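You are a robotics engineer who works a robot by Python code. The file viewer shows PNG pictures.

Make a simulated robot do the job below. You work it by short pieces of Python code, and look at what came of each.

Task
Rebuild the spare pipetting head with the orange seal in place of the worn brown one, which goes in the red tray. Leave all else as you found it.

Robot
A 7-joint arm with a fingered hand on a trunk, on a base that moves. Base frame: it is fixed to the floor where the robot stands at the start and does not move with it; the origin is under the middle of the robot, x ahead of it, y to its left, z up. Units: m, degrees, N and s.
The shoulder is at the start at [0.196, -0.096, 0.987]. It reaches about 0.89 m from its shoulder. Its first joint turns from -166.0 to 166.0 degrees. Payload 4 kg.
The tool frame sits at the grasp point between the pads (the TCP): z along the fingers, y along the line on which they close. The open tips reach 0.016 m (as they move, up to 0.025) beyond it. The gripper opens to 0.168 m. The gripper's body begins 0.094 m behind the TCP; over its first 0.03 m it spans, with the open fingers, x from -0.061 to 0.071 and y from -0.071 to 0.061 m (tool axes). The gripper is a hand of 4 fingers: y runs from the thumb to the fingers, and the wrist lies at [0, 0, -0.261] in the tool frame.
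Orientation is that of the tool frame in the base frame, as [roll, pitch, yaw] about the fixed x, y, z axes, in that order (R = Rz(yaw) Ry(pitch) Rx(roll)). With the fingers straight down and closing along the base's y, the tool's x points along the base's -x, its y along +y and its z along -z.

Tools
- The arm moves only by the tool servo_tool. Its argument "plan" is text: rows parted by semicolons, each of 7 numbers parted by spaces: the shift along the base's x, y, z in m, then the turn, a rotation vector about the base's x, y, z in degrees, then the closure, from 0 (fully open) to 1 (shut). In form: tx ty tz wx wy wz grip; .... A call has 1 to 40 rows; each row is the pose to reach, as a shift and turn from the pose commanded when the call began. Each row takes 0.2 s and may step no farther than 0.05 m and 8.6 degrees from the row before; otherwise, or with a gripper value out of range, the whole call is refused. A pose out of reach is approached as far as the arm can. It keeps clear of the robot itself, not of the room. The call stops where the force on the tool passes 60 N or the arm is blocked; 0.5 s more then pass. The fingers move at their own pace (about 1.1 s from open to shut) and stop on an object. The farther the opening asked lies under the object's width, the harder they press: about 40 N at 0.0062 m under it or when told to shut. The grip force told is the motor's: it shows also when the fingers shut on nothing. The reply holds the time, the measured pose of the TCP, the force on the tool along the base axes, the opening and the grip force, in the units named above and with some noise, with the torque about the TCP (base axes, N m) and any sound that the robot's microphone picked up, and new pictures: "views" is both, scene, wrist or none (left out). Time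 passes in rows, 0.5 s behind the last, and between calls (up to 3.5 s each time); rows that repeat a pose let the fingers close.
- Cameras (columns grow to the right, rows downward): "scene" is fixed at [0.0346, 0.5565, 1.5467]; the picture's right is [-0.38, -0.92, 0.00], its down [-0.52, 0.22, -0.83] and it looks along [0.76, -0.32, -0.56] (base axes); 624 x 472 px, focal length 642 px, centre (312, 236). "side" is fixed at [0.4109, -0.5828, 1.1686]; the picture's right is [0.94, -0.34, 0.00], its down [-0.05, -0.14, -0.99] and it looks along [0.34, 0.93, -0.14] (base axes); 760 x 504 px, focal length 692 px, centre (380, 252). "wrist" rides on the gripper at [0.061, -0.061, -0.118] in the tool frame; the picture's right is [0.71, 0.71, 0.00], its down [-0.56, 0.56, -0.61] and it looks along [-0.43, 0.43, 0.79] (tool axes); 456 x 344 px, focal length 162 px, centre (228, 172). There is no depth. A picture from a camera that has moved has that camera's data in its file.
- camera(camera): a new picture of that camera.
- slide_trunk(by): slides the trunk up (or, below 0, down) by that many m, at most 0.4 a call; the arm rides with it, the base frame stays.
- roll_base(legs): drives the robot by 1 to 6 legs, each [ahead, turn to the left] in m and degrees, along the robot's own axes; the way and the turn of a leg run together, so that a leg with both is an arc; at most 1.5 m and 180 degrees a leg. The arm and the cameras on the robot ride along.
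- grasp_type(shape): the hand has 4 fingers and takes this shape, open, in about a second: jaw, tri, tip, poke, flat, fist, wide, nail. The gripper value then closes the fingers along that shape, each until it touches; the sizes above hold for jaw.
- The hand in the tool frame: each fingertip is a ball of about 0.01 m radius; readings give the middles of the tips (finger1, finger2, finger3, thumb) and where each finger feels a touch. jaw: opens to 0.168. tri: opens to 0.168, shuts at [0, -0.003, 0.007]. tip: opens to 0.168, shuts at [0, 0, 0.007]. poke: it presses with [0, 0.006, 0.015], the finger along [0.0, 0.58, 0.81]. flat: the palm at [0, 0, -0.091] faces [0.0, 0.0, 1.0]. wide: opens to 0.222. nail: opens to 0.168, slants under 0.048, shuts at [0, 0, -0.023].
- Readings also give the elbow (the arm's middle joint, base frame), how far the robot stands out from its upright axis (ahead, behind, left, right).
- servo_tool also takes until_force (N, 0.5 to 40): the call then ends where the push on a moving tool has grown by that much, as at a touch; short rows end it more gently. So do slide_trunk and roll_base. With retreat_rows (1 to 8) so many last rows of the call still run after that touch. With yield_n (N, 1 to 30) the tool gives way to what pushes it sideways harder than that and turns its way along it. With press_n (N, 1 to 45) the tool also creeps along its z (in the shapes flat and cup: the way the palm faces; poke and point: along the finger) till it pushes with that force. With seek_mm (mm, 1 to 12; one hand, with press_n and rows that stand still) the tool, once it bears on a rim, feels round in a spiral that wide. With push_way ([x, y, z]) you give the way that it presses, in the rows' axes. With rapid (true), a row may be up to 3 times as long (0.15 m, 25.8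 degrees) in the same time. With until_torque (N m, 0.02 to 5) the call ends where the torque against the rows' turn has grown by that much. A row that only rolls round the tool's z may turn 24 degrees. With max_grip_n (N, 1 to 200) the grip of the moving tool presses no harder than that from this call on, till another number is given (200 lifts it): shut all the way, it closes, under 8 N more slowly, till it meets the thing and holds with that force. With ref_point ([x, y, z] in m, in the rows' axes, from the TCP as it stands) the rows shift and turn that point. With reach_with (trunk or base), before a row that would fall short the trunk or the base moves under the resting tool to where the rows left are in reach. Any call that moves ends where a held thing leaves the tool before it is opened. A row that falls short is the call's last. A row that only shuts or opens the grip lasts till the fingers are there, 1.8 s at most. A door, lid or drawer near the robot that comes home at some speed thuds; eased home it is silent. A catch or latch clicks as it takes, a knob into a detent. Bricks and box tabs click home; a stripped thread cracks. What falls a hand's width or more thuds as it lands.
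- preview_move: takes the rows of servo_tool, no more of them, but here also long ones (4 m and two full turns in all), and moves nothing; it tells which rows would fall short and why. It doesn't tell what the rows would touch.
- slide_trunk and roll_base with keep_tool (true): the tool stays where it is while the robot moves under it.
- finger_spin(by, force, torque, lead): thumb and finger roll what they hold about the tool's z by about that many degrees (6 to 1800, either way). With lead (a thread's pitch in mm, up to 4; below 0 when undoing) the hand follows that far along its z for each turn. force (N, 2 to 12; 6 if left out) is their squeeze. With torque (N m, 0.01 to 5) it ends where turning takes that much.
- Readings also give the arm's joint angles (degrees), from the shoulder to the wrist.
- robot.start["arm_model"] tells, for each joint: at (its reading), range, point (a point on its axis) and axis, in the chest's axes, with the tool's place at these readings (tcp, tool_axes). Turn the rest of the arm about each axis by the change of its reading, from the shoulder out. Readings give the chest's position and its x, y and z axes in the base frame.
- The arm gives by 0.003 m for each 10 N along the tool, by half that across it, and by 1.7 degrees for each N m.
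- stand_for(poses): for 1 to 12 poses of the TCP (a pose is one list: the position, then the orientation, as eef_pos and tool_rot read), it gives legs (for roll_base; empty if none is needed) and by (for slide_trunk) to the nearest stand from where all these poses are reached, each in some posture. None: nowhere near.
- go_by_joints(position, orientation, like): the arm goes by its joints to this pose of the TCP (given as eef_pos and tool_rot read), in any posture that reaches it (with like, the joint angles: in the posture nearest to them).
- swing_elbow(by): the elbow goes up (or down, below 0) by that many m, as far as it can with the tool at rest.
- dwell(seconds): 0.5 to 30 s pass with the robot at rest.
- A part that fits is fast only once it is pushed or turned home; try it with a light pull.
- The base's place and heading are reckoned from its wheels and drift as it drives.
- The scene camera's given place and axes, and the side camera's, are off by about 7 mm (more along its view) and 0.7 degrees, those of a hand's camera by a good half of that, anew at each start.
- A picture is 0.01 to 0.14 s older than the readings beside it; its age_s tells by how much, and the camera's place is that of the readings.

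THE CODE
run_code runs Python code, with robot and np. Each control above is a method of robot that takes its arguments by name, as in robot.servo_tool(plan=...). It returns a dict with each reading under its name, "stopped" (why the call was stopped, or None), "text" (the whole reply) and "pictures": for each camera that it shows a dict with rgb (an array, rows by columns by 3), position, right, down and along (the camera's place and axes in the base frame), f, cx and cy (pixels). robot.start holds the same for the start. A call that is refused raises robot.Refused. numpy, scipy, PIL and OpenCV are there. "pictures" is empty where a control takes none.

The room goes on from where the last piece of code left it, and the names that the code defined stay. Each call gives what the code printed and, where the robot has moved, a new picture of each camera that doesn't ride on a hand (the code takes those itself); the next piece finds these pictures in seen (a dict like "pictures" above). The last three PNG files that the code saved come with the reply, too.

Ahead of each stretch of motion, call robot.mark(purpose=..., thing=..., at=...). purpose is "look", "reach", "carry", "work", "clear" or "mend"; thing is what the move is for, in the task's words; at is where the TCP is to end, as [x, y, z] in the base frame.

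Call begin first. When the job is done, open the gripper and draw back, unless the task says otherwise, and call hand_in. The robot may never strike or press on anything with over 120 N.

Request:
begin()

```text
The code runs in /workdir/runs/start0.
clock: 0.0
eef_pos: [0.3501, 0.167, 1.1043]
tool_rot: [-179.9, 0.0, -180.0]
contact_force: [0.9, 0.4, -0.4]
ft_torque: [0.01, -0.04, 0.0]
opening: 0.1681
grasp_force: 0.0
shape: jaw
fingertips: [[0.0928, 0.0005, 0.0069], [0.0, 0.0932, 0.007], [-0.0931, -0.0003, 0.0066], [-0.0003, -0.0923, 0.0068]]
joint angles: [35.2, -87.3, -2.0, 92.0, -32.7, 90.0, -5.2]
elbow: [0.2122, -0.0732, 1.3296]
trunk travel left (down, up): [-0.551, 0.039]
robot x, y, heading: [-0.0056, -0.0039, -0.3]
stands out: [0.454, 0.255, 0.272, 0.267]
chest position: [0.0003, 0.0004, 1.0658]
chest axes: [[1.0, 0.0, 0.0], [0.0, 1.0, 0.0], [0.0, 0.0, 1.0]]
at 0 s; pictures: scene, side
```

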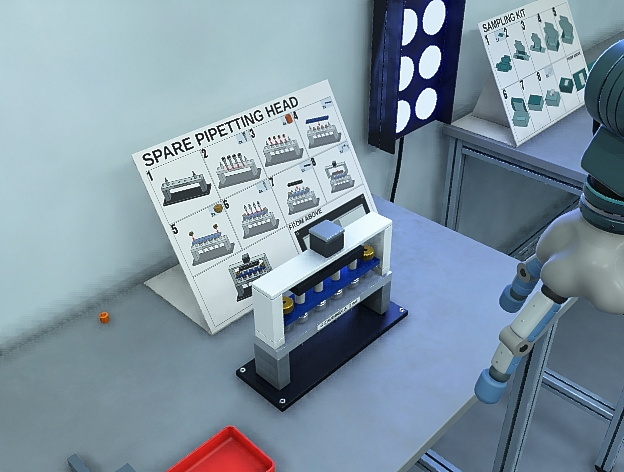

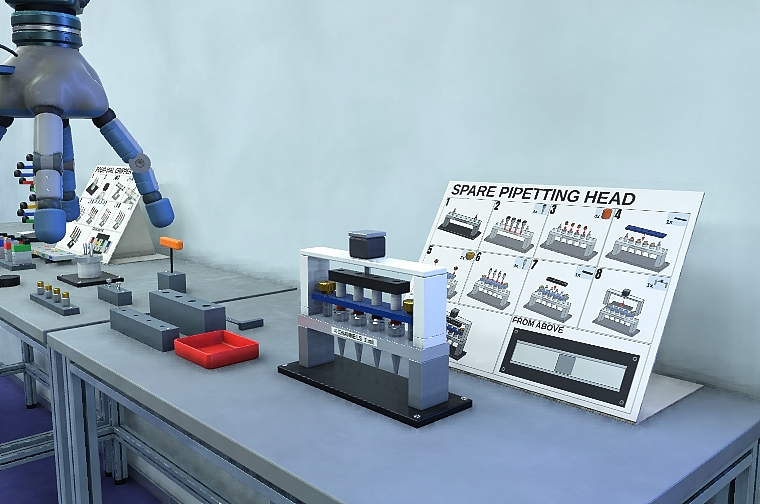

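```python
from PIL import Image
import json
print({k:v for k,v in robot.start.items() if k not in('pictures','text')})
P=robot.start['pictures']
def crop(pic,box,s,name):
    im=Image.fromarray(np.asarray(pic['rgb'] if isinstance(pic,dict) else pic).astype('uint8')).crop(box)
    im=im.resize((int(im.width*s),int(im.height*s)),Image.LANCZOS); im.save(name)
for k in P: print(k,{a:b for a,b in P[k].items() if a!='rgb'})
crop(P['scene'],(120,70,420,420),4,'a.png')
crop(P['side'],(420,170,720,430),4.5,'b.png')
crop(P['side'],(270,210,490,440),5,'c.png')
```

```text
{'stopped': None, 'clock': 0.0, 'eef_pos': [0.3501, 0.167, 1.1043], 'tool_rot': [-179.9, 0.0, -180.0], 'contact_force': [0.9, 0.4, -0.4], 'ft_torque': [0.01, -0.04, 0.0], 'opening': 0.1681, 'grasp_force': 0.0, 'shape': 'jaw', 'fingertips': [[0.0928, 0.0005, 0.0069], [0.0, 0.0932, 0.007], [-0.0931, -0.0003, 0.0066], [-0.0003, -0.0923, 0.0068]], 'joint angles': [35.2, -87.3, -2.0, 92.0, -32.7, 90.0, -5.2], 'elbow': [0.2122, -0.0732, 1.3296], 'trunk travel left (down, up)': [-0.551, 0.039], 'robot x, y, heading': [-0.0056, -0.0039, -0.3], 'stands out': [0.454, 0.255, 0.272, 0.267], 'chest position': [0.0003, 0.0004, 1.0658], 'chest axes': [[1.0, 0.0, 0.0], [0.0, 1.0, 0.0], [0.0, 0.0, 1.0]], 'arm_model': {'at': [35.19, -87.3, -1.99, 91.99, -32.73, 89.99, -5.16], 'range': [[-164.0, 164.0], [-135.0, 135.0], [-84.0, 118.0], [2.0, 147.0], [-84.0, 84.0], [-115.0, 115.0], [-172.0, 172.0]], 'point': [[0.06, 0.0, -0.1597], [0.1957, -0.0957, -0.0797], [0.1957, -0.0957, 0.0001], [0.2121, -0.0745, 0.2634], [0.342, 0.0924, 0.2994], [0.3488, 0.167, 0.2994], [0.3488, 0.167, 0.2294]], 'axis': [[0.0, 0.0, -1.0], [0.0, 0.0, -1.0], [-0.7892, 0.6141, 0.0], [-0.7892, 0.6141, 0.0], [0.0, 0.0, -1.0], [-0.9959, 0.0899, 0.0], [0.0, 0.0001,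 -1.0]], 'slides': [False, False, False, False, False, False, False], 'tcp': [0.3488, 0.167, 0.0386], 'tool_axes': [[-1.0, -0.0001, 0.0], [-0.0001, 1.0, 0.0001], [0.0, 0.0001, -1.0]]}}
scene {'position': array([0.0346, 0.5565, 1.5467]), 'right': array([-0.3849, -0.9229,  0.    ]), 'down': array([-0.5189,  0.2164, -0.827 ]), 'along': array([ 0.7633, -0.3183, -0.5622]), 'f': 642.2, 'cx': 312.0, 'cy': 236.0, 'age_s': 0.085}
wrist {'position': array([0.2896, 0.1067, 1.2232]), 'right': array([-0.7077,  0.7065, -0.0011]), 'down': array([0.557 , 0.5589, 0.6143]), 'along': array([ 0.4347,  0.4342, -0.789 ]), 'f': 162.0, 'cx': 228.0, 'cy': 172.0, 'age_s': 0.081}
side {'position': array([ 0.4109, -0.5828,  1.1686]), 'right': array([ 0.9407, -0.3393,  0.    ]), 'down': array([-0.0489, -0.1356, -0.9895]), 'along': array([ 0.3358,  0.9308, -0.1442]), 'f': 692.4, 'cx': 380.0, 'cy': 252.0, 'age_s': 0.098}
at 0 s; pictures: a.png, b.png, c.png
```

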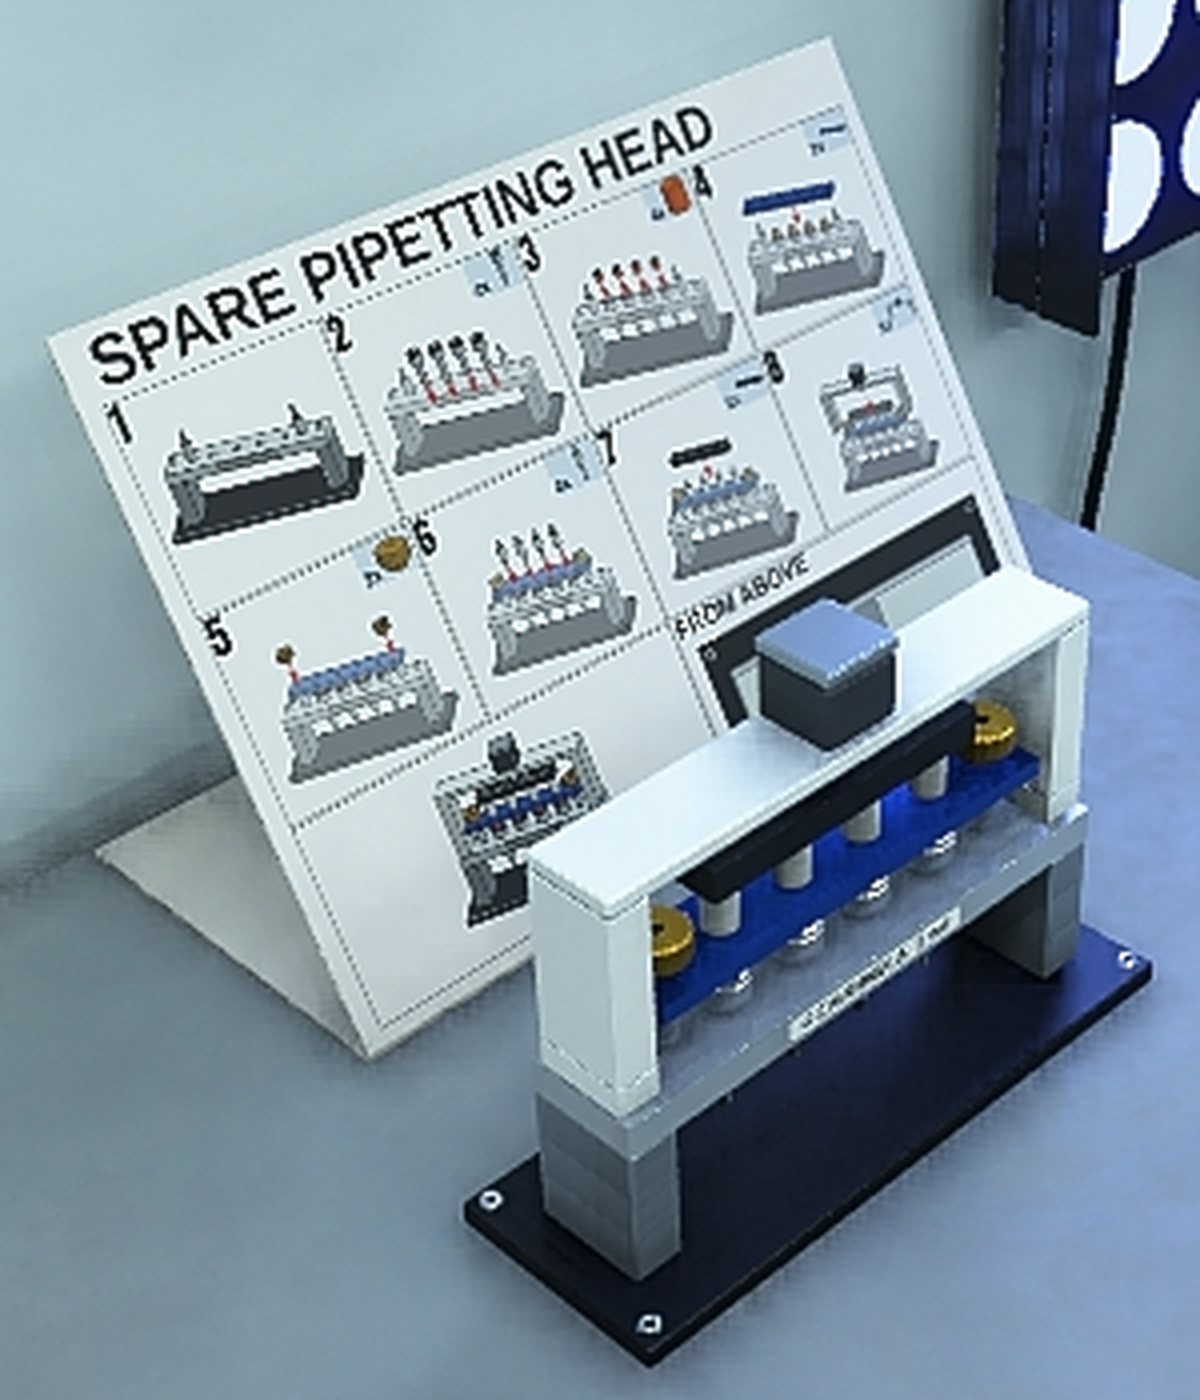

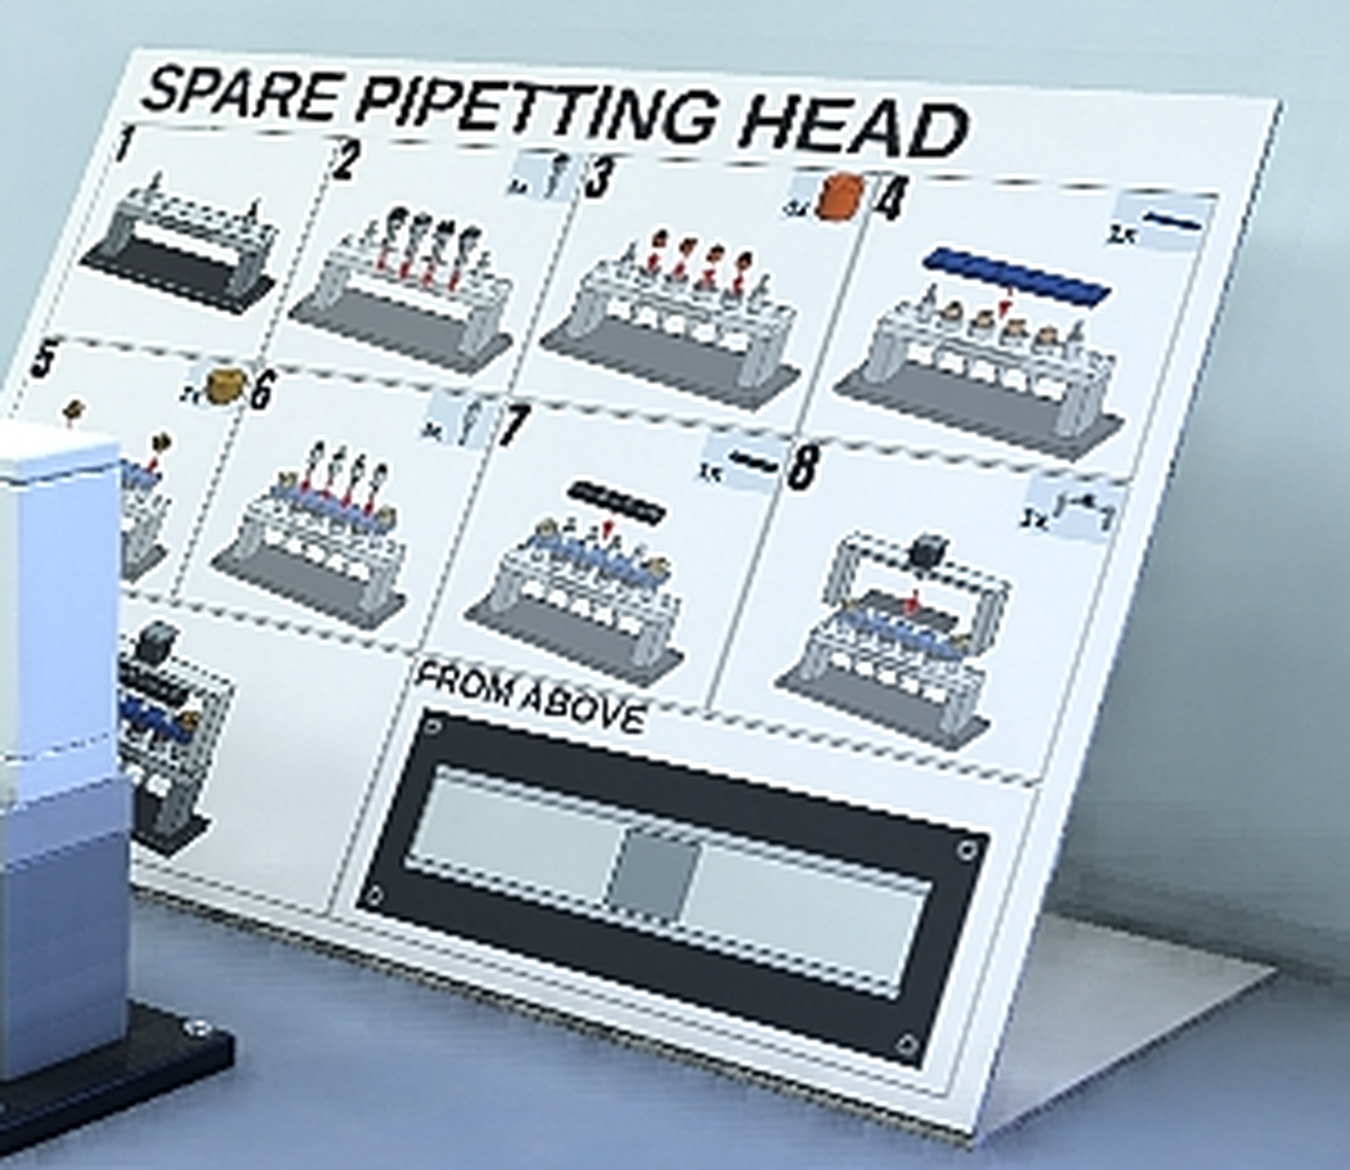

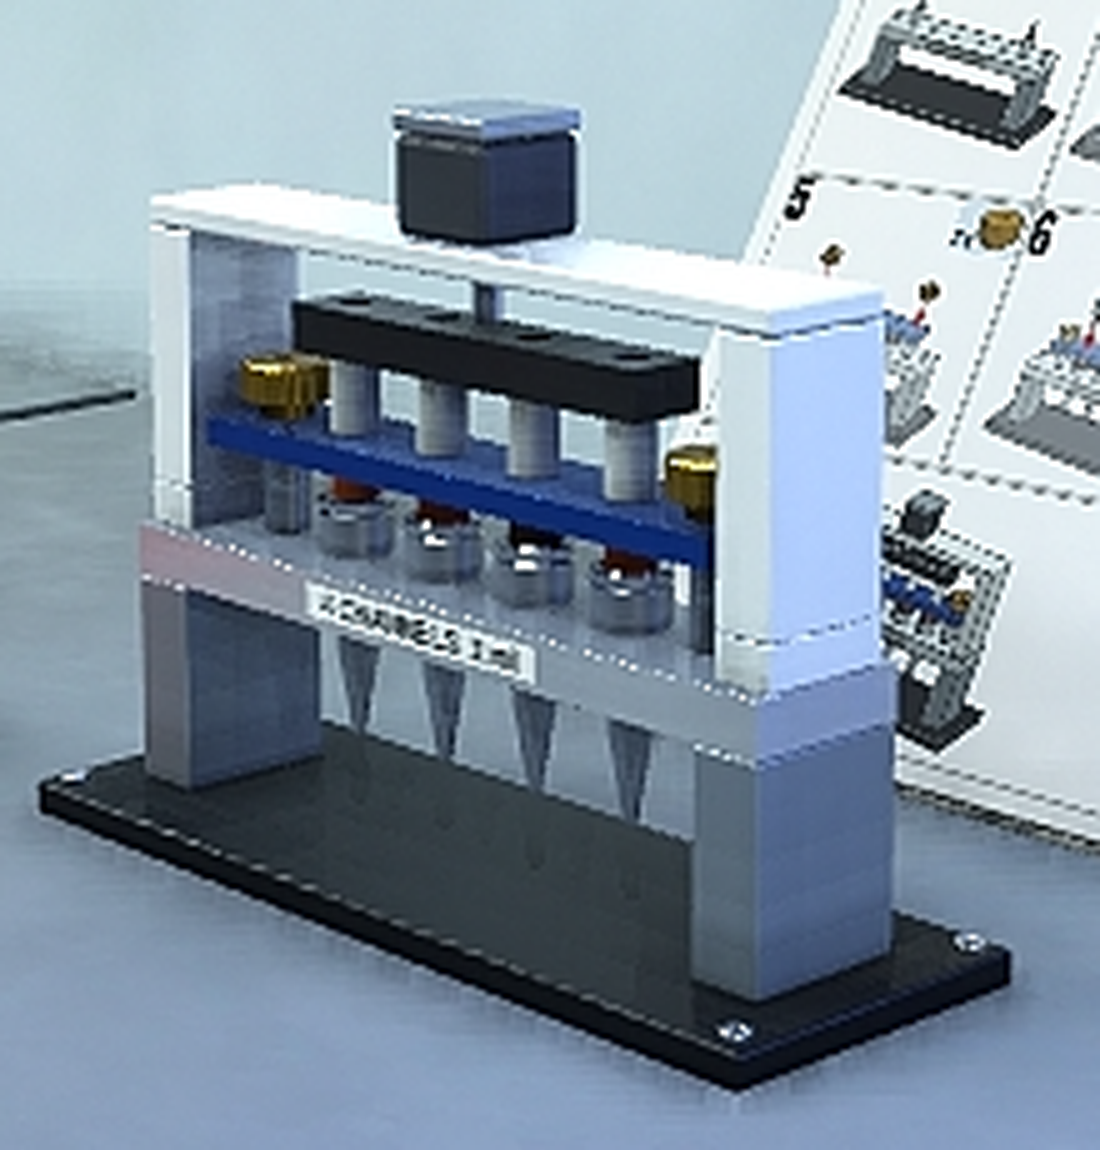

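```python
def shot(cam,n=6):
    ps=[robot.camera(camera=cam)['pictures'][cam] for _ in range(n)]
    p=dict(ps[-1]); p['rgb']=np.mean([q['rgb'].astype(float) for q in ps],0).round().astype('uint8'); return p
S0=shot('scene',8); D0=shot('side',8); W0=shot('wrist',8)
crop(D0,(0,210,300,390),5,'a.png')
crop(W0,(0,0,456,344),3,'b.png')
crop(S0,(0,280,320,472),4,'c.png')
```

```text
at 0 s; pictures: a.png, b.png, c.png
```

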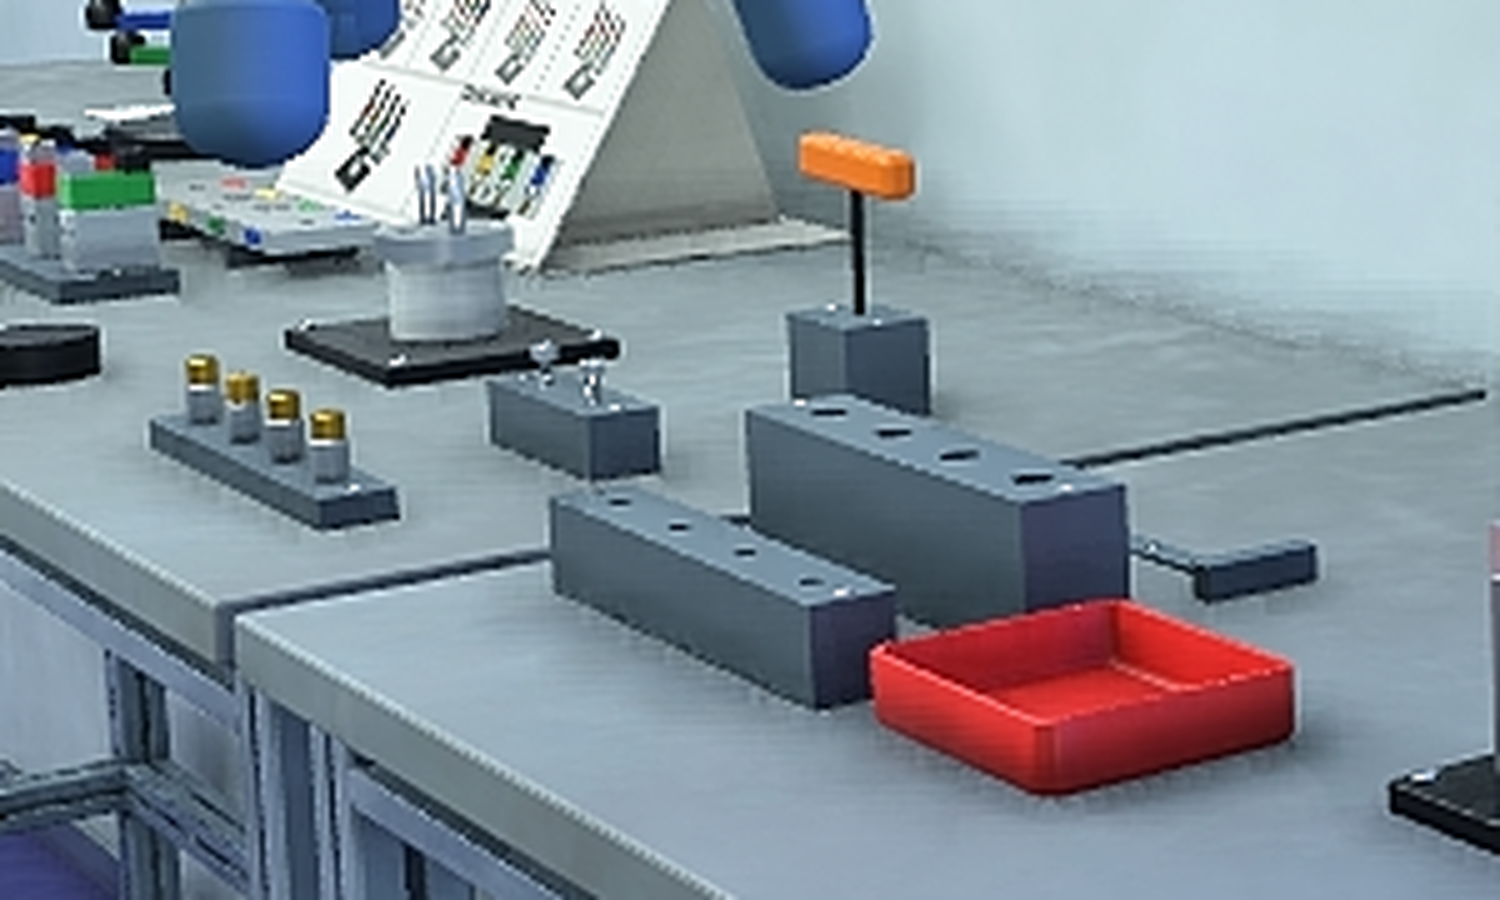

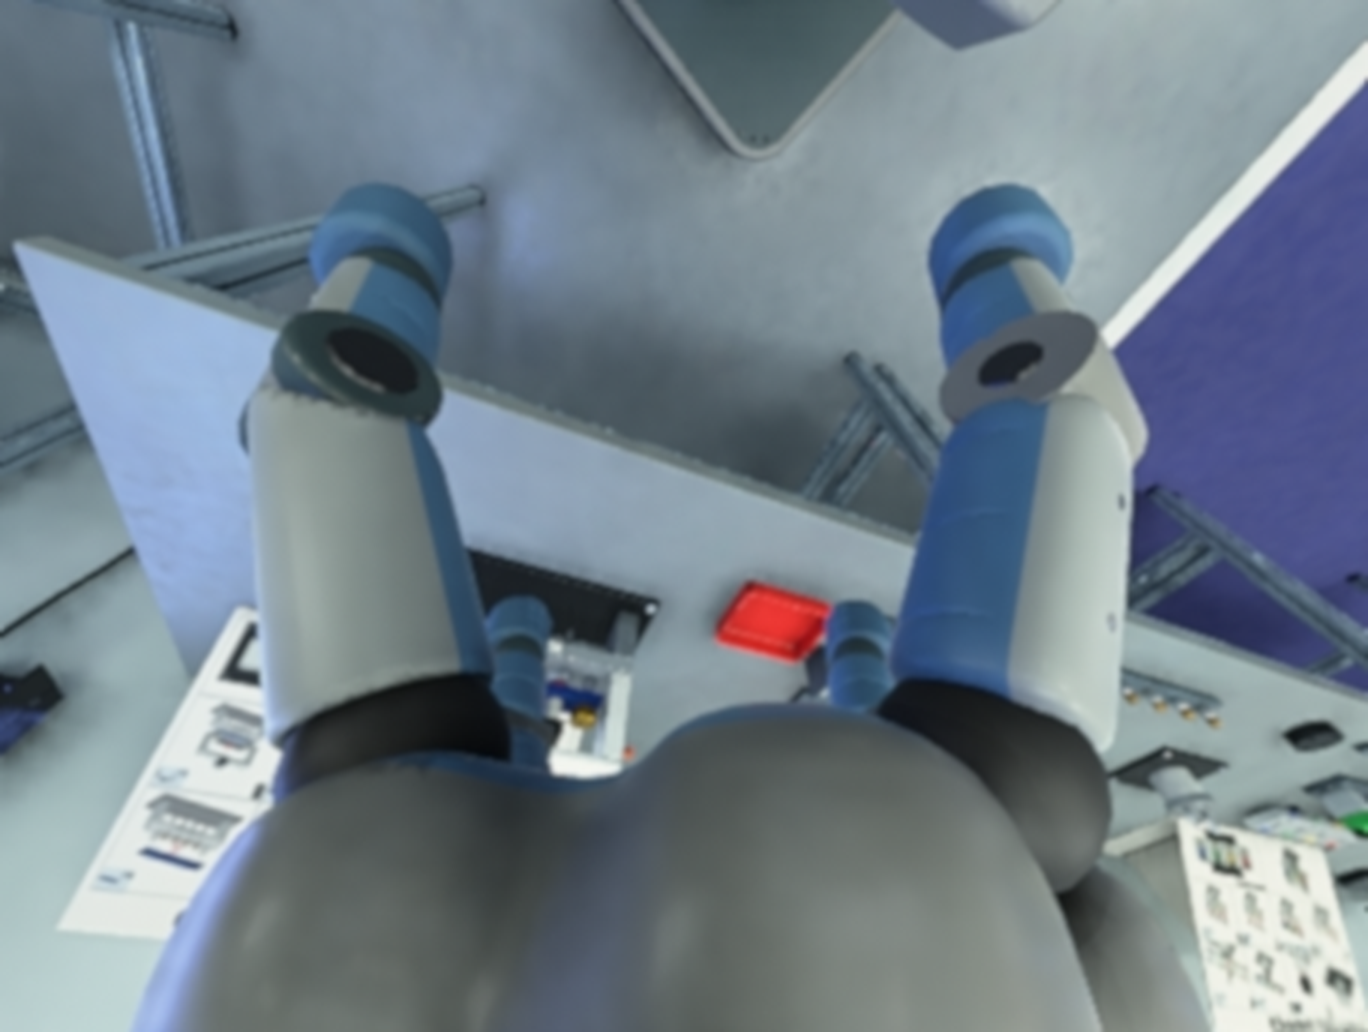

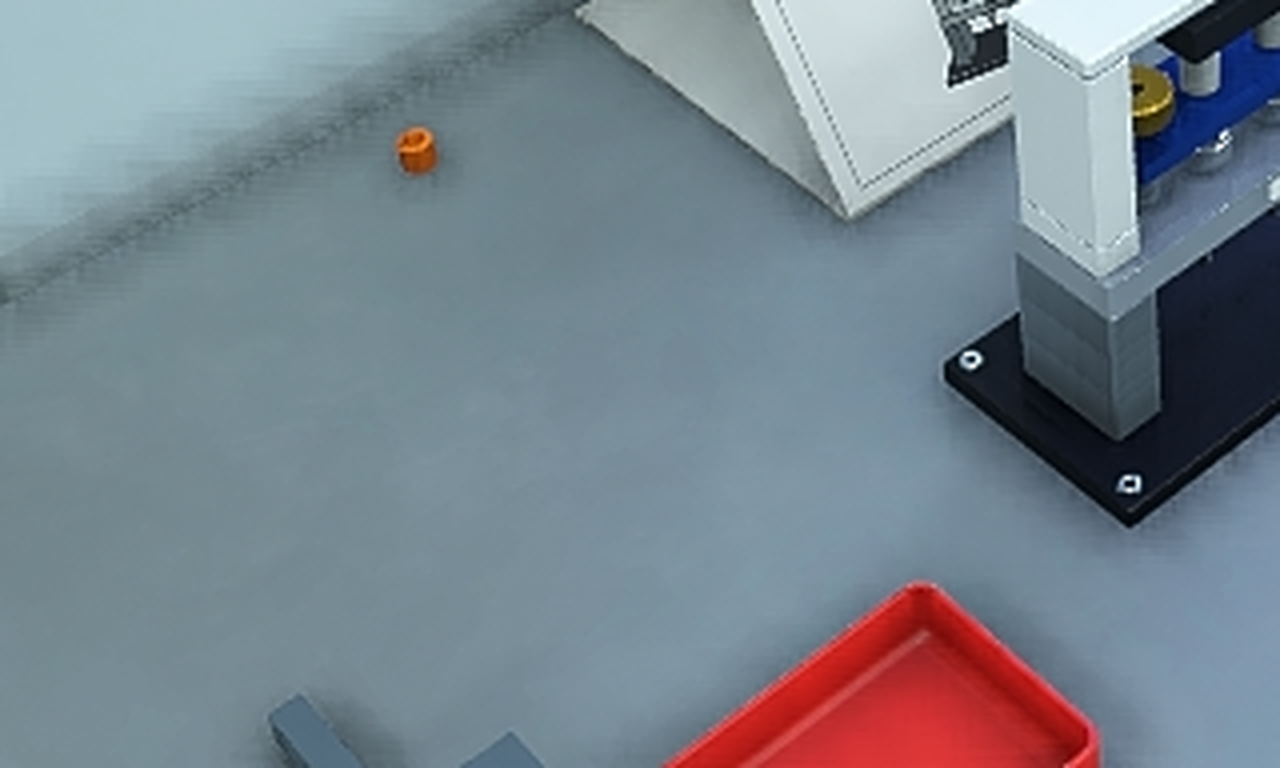

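```python
def ray(p,uv):
    d=np.array(p['along'])+np.array(p['right'])*(uv[0]-p['cx'])/p['f']+np.array(p['down'])*(uv[1]-p['cy'])/p['f']
    return np.array(p['position']),d/np.linalg.norm(d)
def tri(*obs):
    A=np.zeros((3,3));b=np.zeros(3);rs=[ray(p,uv) for p,uv in obs]
    for o,d in rs:
        M=np.eye(3)-np.outer(d,d);A+=M;b+=M@o
    x=np.linalg.solve(A,b)
    return x,[round(1000*np.linalg.norm(np.cross(x-o,d)),1) for o,d in rs]
def onz(p,uv,z):
    o,d=ray(p,uv);return o+d*(z-o[2])/d[2]
def proj(p,X):
    v=np.array(X)-np.array(p['position']);z=v@np.array(p['along'])
    return np.array([p['cx']+p['f']*(v@np.array(p['right']))/z,p['cy']+p['f']*(v@np.array(p['down']))/z])
np.set_printoptions(precision=4,suppress=True)
sa=lambda u,v:(120+u/4,70+v/4); dc=lambda u,v:(270+u/5,210+v/5)
pairs={'screwFL':(sa(650,1323),dc(73,776)),'screwFR':(sa(1127,961),dc(735,1031)),
'topFL':(sa(607,905),dc(151,201)),'topFR':(sa(1088,603),dc(768,318)),'topBR':(sa(1020,567),dc(882,290)),
'motFL':(sa(830,675),dc(393,108)),'motFR':(sa(898,635),dc(483,118)),'motBR':(sa(828,598),dc(581,108)),
'beamFL':(sa(628,1130),dc(140,527)),'beamFR':(sa(1087,812),dc(760,706)),
'trayBR':((920/4,280+585/4),(1115/5,210+602/5)),'trayFR':((1098/4,280+740/4),(1290/5,210+668/5)),
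'nutL':(sa(658,930),dc(283,360))}
for k,(a,b) in pairs.items(): print(k,*tri((S0,a),(D0,b)))
crop(S0,(230,200,420,420),6,'a.png')
crop(D0,(290,220,460,400),7,'b.png')
```

```text
screwFL [0.6062 0.3624 0.8652] [np.float64(1.1), np.float64(1.1)]
screwFR [0.7085 0.1189 0.8658] [np.float64(1.2), np.float64(1.2)]
topFL [0.6321 0.3624 1.0301] [np.float64(0.7), np.float64(0.7)]
topFR [0.7258 0.1398 1.0298] [np.float64(1.2), np.float64(1.2)]
topBR [0.759  0.1512 1.0312] [np.float64(0.5), np.float64(0.5)]
motFL [0.6744 0.2675 1.0655] [np.float64(0.2), np.float64(0.2)]
motFR [0.6881 0.2363 1.0655] [np.float64(0.6), np.float64(0.6)]
motBR [0.7189 0.2487 1.0653] [np.float64(0.7), np.float64(0.7)]
beamFL [0.6267 0.3605 0.9369] [np.float64(0.9), np.float64(0.9)]
beamFR [0.7214 0.1357 0.9372] [np.float64(1.0), np.float64(1.0)]
trayBR [0.5409 0.4492 0.9091] [np.float64(10.9), np.float64(10.9)]
trayFR [0.5498 0.4053 0.8699] [np.float64(33.4), np.float64(33.4)]
nutL [0.6624 0.335  0.9875] [np.float64(0.7), np.float64(0.7)]
at 0 s; pictures: a.png, b.png
```

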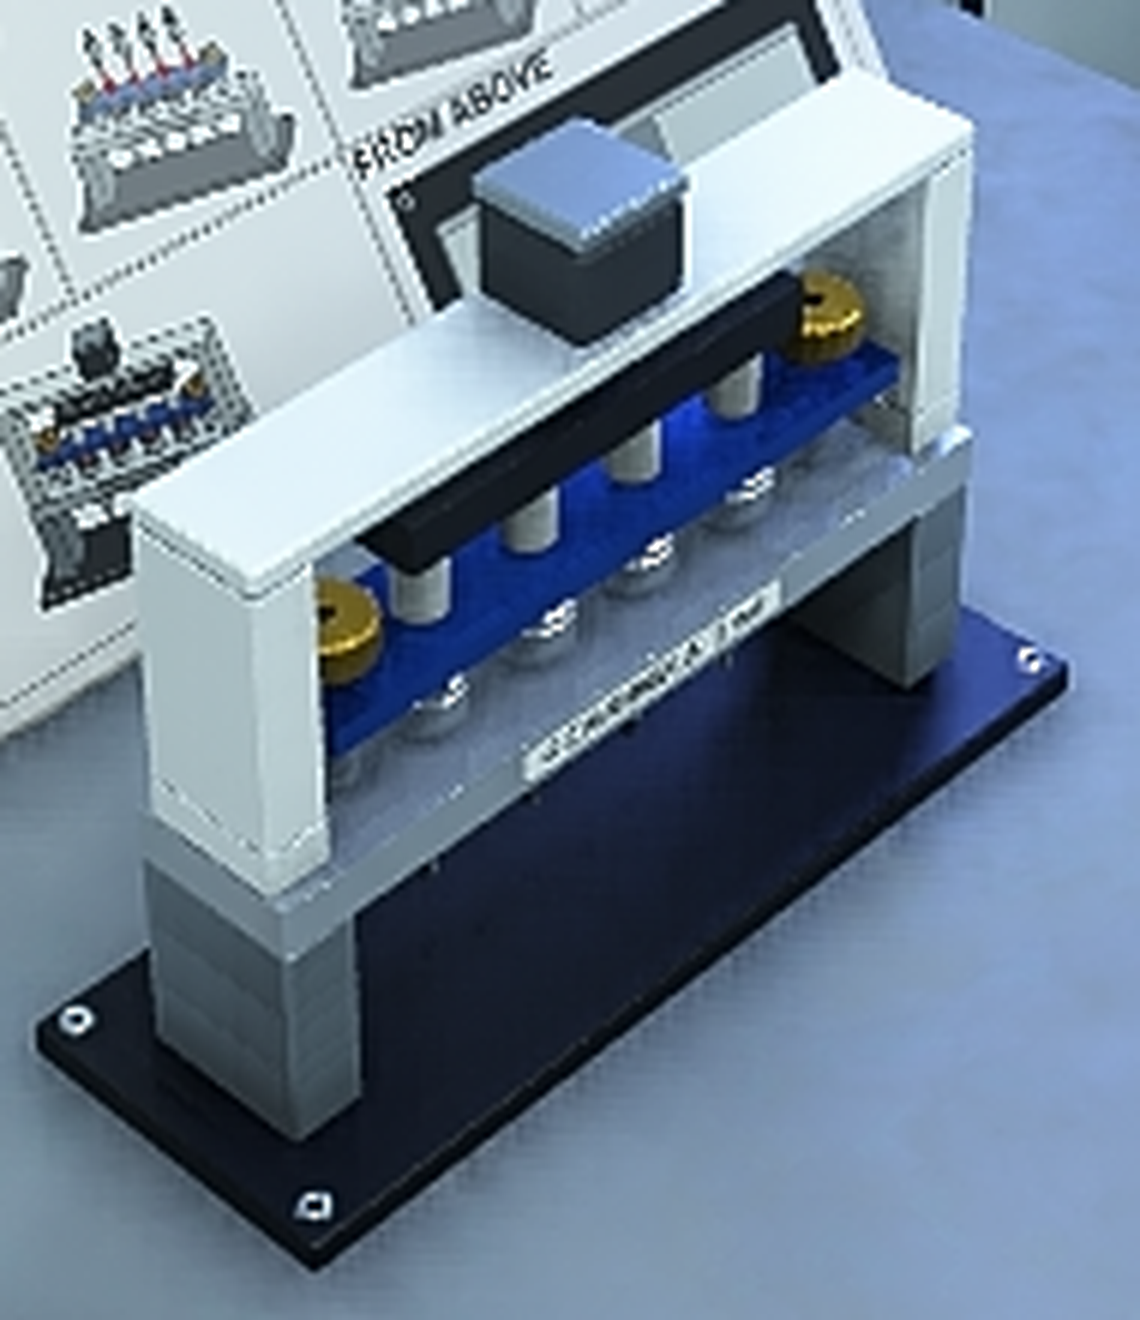

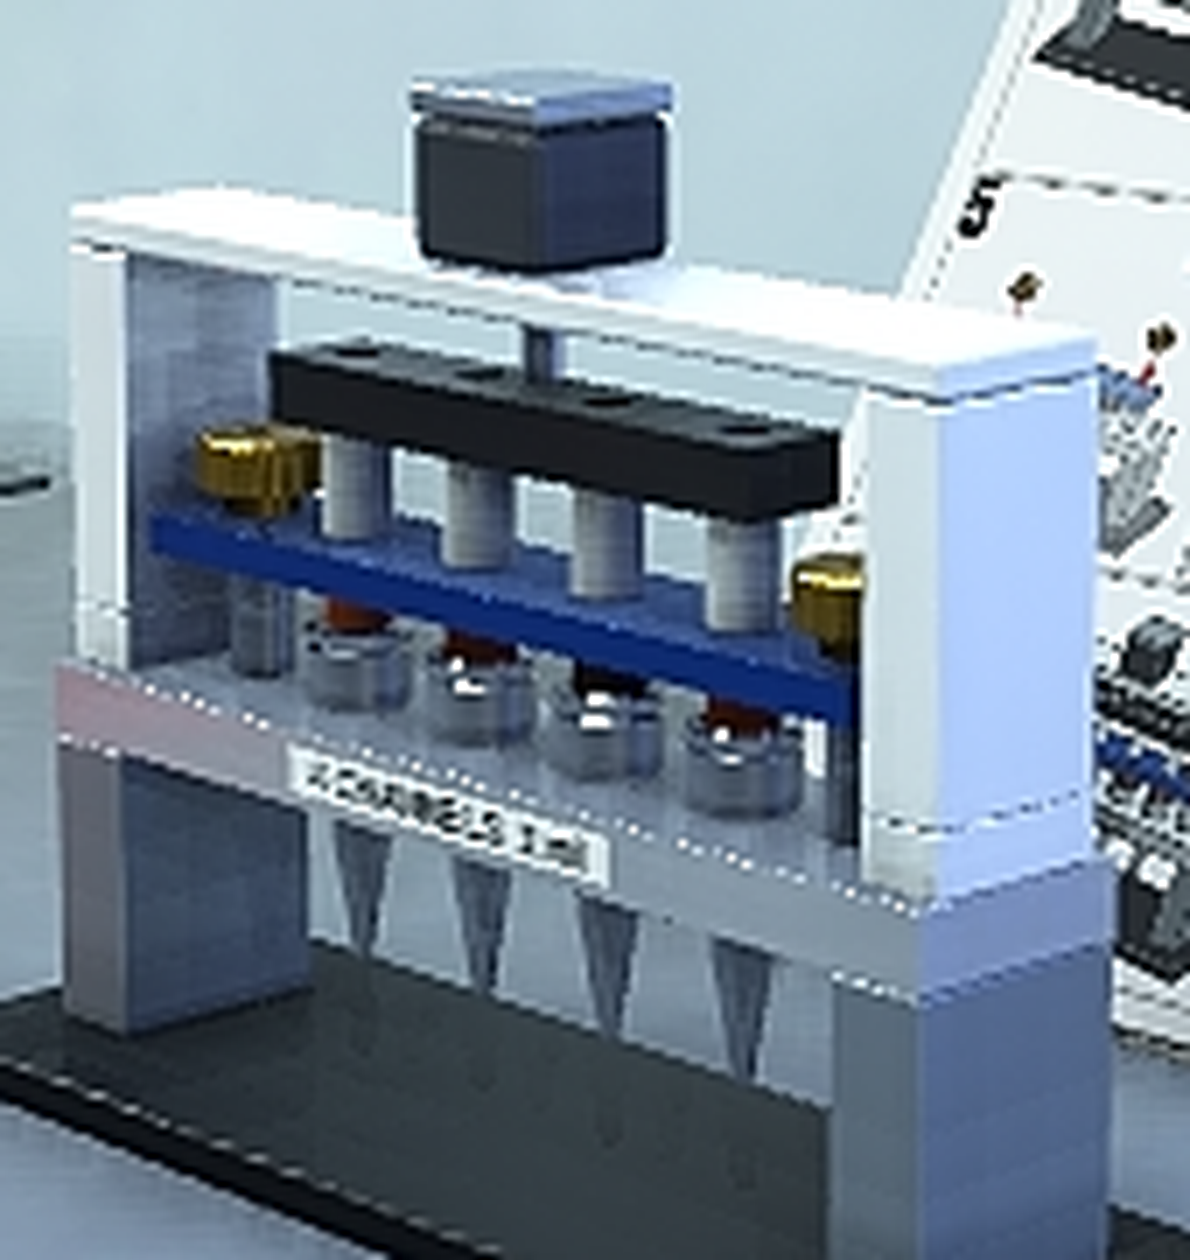

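```python
T={k:tri((S0,a),(D0,b))[0] for k,(a,b) in pairs.items()}
d=(T['screwFL']-T['screwFR'])+(T['topFL']-T['topFR'])+(T['beamFL']-T['beamFR'])
ang=np.degrees(np.arctan2(-d[0],d[1]));print('ang',ang)
U=np.array([-np.sin(np.radians(ang)),np.cos(np.radians(ang)),0]);N=np.array([U[1],-U[0],0])
C=(T['motFL']+T['motBR'])/2;C[2]=0;print(C)
def H(X): v=np.array(X)-C;return np.array([v@N,v@U,v[2]])
for k in T: print(k,H(T[k]))
zt=0.857
da=lambda u,v:(u/5,210+v/5); sc=lambda u,v:(u/4,280+v/4)
print('plate bottom corner',tri((S0,(230+315/6,200+1272/6)),(D0,dc(42,812))))
for k,p,uv,z in [('seal',S0,sc(418,165),zt),('card FL',S0,sc(850,220),zt),('card BL',S0,sc(578,12),zt),('cardFR',D0,(420+975/4.5,170+1145/4.5),zt),
 ('wall',S0,sc(0,297),zt),('edge1',S0,(405,472),zt),('edge2',S0,(476,400),zt),('edgeL',D0,da(237,620),zt),('edgeS',D0,da(730,898),zt),
 ('tray FR bot',D0,da(1045,795),zt),('tray BR bot',D0,da(1293,737),zt),('tray FL bot',D0,da(877,722),zt),('tray BR top S',S0,sc(920,585),zt+.022),('tray FR top S',S0,sc(1098,740),zt+.022),
 ('low FR',D0,da(818,709),zt),('low FL',D0,da(553,592),zt),('rail FR',D0,da(1203,601),zt),('rail BR',D0,da(1316,581),zt),
 ('railS',S0,sc(300,695),zt+.01),('railS2',S0,sc(270,717),zt+.01),('tallS',S0,sc(512,733),zt+0.05)]:
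    X=onz(p,uv,z);print(k,X,H(X))
print('card top L',H(tri((S0,sa(48,340)),(D0,(420+135/4.5,170+48/4.5)))[0]),'R',H(tri((S0,sa(828,37)),(D0,(420+1282/4.5,170+100/4.5)))[0]))
print('tall BR', tri((S0,sc(512,733)),(D0,da(1127,485))))
print('tray BR', tri((S0,sc(920,585)),(D0,da(1292,665))))
print('tray FR', tri((S0,sc(1098,740)),(D0,da(1045,722))))
print('rail BR', tri((S0,sc(300,695)),(D0,da(1316,545))))
```

```text
ang 22.82443864593904
[0.6967 0.2581 0.    ]
screwFL [-0.043   0.1312  0.8652]
screwFR [-0.0431 -0.1329  0.8658]
topFL [-0.0191  0.1212  1.0301]
topFR [-0.0191 -0.1203  1.0298]
topBR [ 0.016  -0.1227  1.0312]
motFL [-0.0169  0.0173  1.0655]
motFR [-0.0163 -0.0168  1.0655]
motBR [ 0.0169 -0.0173  1.0653]
beamFL [-0.0248  0.1215  0.9369]
beamFR [-0.0247 -0.1224  0.9372]
trayBR [-0.0694  0.2366  0.9091]
trayFR [-0.0783  0.1926  0.8699]
nutL [-0.0018  0.0842  0.9875]
plate bottom corner (array([0.5974, 0.3661, 0.8541]), [np.float64(1.5), np.float64(1.5)])
seal [0.875  0.5654 0.857 ] [0.2835 0.214  0.857 ]
card FL [0.7776 0.4145 0.857 ] [0.1353 0.1128 0.857 ]
card BL [0.9491 0.4881 0.857 ] [0.3219 0.1141 0.857 ]
cardFR [0.9472 0.0324 0.857 ] [ 0.1434 -0.3052  0.857 ]
wall [0.8597 0.7205 0.857 ] [0.3297 0.363  0.857 ]
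edge1 [0.4462 0.2599 0.857 ] [-0.2301  0.0989  0.857 ]
edge2 [0.5095 0.1117 0.857 ] [-0.2293 -0.0623  0.857 ]
edgeL [0.2656 0.702  0.857 ] [-0.2251  0.5763  0.857 ]
edgeS [0.4184 0.3483 0.857 ] [-0.2215  0.1911  0.857 ]
tray FR bot [0.5062 0.4095 0.857 ] [-0.1168  0.2135  0.857 ]
tray BR bot [0.5836 0.442  0.857 ] [-0.0328  0.2134  0.857 ]
tray FL bot [0.4652 0.5015 0.857 ] [-0.1189  0.3142  0.857 ]
tray BR top S [0.5795 0.4437 0.879 ] [-0.036   0.2166  0.879 ]
tray FR top S [0.5026 0.4106 0.879 ] [-0.1197  0.2159  0.879 ]
low FR [0.4487 0.5224 0.857 ] [-0.1261  0.3398  0.857 ]
low FL [0.3671 0.7058 0.857 ] [-0.1301  0.5405  0.857 ]
rail FR [0.5824 0.6149 0.857 ] [0.0331 0.3732 0.857 ]
rail BR [0.6249 0.6294 0.857 ] [0.0779 0.3701 0.857 ]
railS [0.623  0.6337 0.867 ] [0.0778 0.3748 0.867 ]
railS2 [0.6181 0.6431 0.867 ] [0.077  0.3854 0.867 ]
tallS [0.5509 0.5735 0.907 ] [-0.012   0.3472  0.907 ]
card top L [0.2863 0.1143 1.1178] R [ 0.2897 -0.3046  1.1182]
tall BR (array([0.5513, 0.5735, 0.9089]), [np.float64(1.5), np.float64(1.5)])
tray BR (array([0.5827, 0.4434, 0.878 ]), [np.float64(1.9), np.float64(1.9)])
tray FR (array([0.5056, 0.4102, 0.8775]), [np.float64(1.7), np.float64(1.7)])
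rail BR (array([0.6246, 0.6338, 0.8679]), [np.float64(1.9), np.float64(1.9)])
at 0 s; pictures: none, as the robot has not moved
```

```python
zt=0.855
print('seal in side',proj(D0,[0.877,0.566,0.86]),'wrist',proj(W0,[0.877,0.566,0.86]))
for k,p,uv,z in [('gap end',D0,da(1485,395),zt),('gap',D0,da(1080,465),zt),('gap front',D0,da(237,610),zt),('card BR foot',D0,(420+1277/4.5,170+970/4.5),zt),('card BL foot',S0,sc(578,12),zt),
  ('table back R',D0,(760,395),zt),('tableS back',S0,(378,197),zt),('tableS',S0,(520,262),zt),('seal',S0,sc(418,163),zt),('sealtop',S0,sc(416,138),zt+.013)]:
    X=onz(p,uv,z);print(k,X,H(X))
def onn(p,uv,n):
    o,d=ray(p,uv);t=(n-(o-C)@N)/(d@N);return o+t*d
def onu(p,uv,u):
    o,d=ray(p,uv);t=(u-(o-C)@U)/(d@U);return o+t*d
d7=lambda u,v:(290+u/7,220+v/7)
for k,uv in dict(h1=(358,351),h2=(478,374),h3=(607,401),h4=(743,431),pl1=(357,532),pl4=(743,622),pl4l=(707,590),pl4r=(779,590),s1=(358,622),s2=(480,652),s3=(607,690),s4=(743,728),b4top=(743,735),b4bot=(743,803),b4l=(686,770),b4r=(801,770),s4l=(707,715),s4r=(779,715),nutLtop=(258,433),nutLl=(196,460),nutLr=(320,460),nutLbot=(258,500),tip4=(745,1085)).items():
    print(k,H(onn(D0,d7(*uv),0)))
print('yoke',[H(onn(D0,d7(*uv),-0.011)) for uv in [(271,352),(271,418),(750,447),(750,518)]],H(onu(D0,d7(838,434),-0.0645)))
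print('plate',[H(onn(D0,d7(*uv),-0.015)) for uv in [(152,512),(152,553),(857,676),(857,732)]])
print('low top',H(onu(D0,da(812,604),0.34)),H(onu(D0,da(895,588),0.34)),H(onu(D0,da(818,709),0.34)))
for uv in [(812,582),(745,552),(680,527),(618,502)]: print('low hole',H(onz(D0,da(*uv),0.893)))
for uv in [(1032,479),(958,455),(893,433),(828,412)]: print('tall hole',H(onz(D0,da(*uv),0.909)))
crop(S0,(0,240,220,380),6,'a.png')
crop(D0,(180,240,320,350),9,'b.png')
crop(D0,(600,330,760,460),7,'c.png')
```

```text
seal in side [406.5294 321.1082] wrist [208.1562 250.8373]
gap end [0.7617 0.9515 0.855 ] [0.3289 0.6139 0.855 ]
gap [0.5689 0.8635 0.855 ] [0.1171 0.6076 0.855 ]
gap front [0.2632 0.725  0.855 ] [-0.2184  0.5985  0.855 ]
card BR foot [1.1281 0.1154 0.855 ] [ 0.3423 -0.2989  0.855 ]
card BL foot [0.9518 0.4879 0.855 ] [0.3243 0.1129 0.855 ]
table back R [1.1684 0.0619 0.855 ] [ 0.3587 -0.3638  0.855 ]
tableS back [ 1.055  -0.0194  0.855 ] [ 0.2226 -0.3948  0.855 ]
tableS [ 0.7518 -0.15    0.855 ] [-0.1075 -0.3975  0.855 ]
seal [0.8786 0.5652 0.855 ] [0.2869 0.2125 0.855 ]
sealtop [0.8783 0.5637 0.868 ] [0.286  0.2113 0.868 ]
h1 [0.     0.0535 1.0086]
h2 [-0.      0.0179  1.0087]
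h3 [-0.     -0.0182  1.0084]
h4 [ 0.     -0.0541  1.0078]
pl1 [0.     0.0542 0.9726]
pl4 [-0.     -0.0543  0.973 ]
pl4l [ 0.     -0.0449  0.9774]
pl4r [-0.     -0.0634  0.9804]
s1 [-0.      0.0542  0.9547]
s2 [0.     0.0177 0.955 ]
s3 [ 0.     -0.0181  0.9541]
s4 [-0.     -0.0544  0.9536]
b4top [ 0.     -0.0544  0.9523]
b4bot [ 0.     -0.0544  0.9398]
b4l [ 0.     -0.0395  0.943 ]
b4r [-0.     -0.0692  0.9487]
s4l [-0.     -0.045   0.9543]
s4r [ 0.     -0.0636  0.9577]
nutLtop [0.     0.0851 0.988 ]
nutLl [-0.      0.1054  0.9796]
nutLr [0.     0.0655 0.9853]
nutLbot [-0.      0.0853  0.9743]
tip4 [-0.     -0.0552  0.8873]
yoke [array([-0.011 ,  0.0667,  1.008 ]), array([-0.011 ,  0.0669,  0.9949]), array([-0.011 , -0.0673,  1.0082]), array([-0.011 , -0.0673,  0.9956])] [ 0.0135 -0.0645  1.0069]
plate [array([-0.015 ,  0.1005,  0.9717]), array([-0.015 ,  0.1007,  0.9633]), array([-0.015 , -0.0978,  0.9734]), array([-0.015 , -0.0979,  0.9636])]
low top [-0.1263  0.34    0.8909] [-0.0985  0.34    0.8911] [-0.126   0.34    0.8569]
low hole [-0.1177  0.358   0.893 ]
low hole [-0.1162  0.4103  0.893 ]
low hole [-0.1172  0.4588  0.893 ]
low hole [-0.1174  0.5097  0.893 ]
tall hole [-0.0276  0.3801  0.909 ]
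tall hole [-0.0278  0.4319  0.909 ]
tall hole [-0.0273  0.4818  0.909 ]
tall hole [-0.0276  0.5331  0.909 ]
at 0 s; pictures: a.png, b.png, c.png
```

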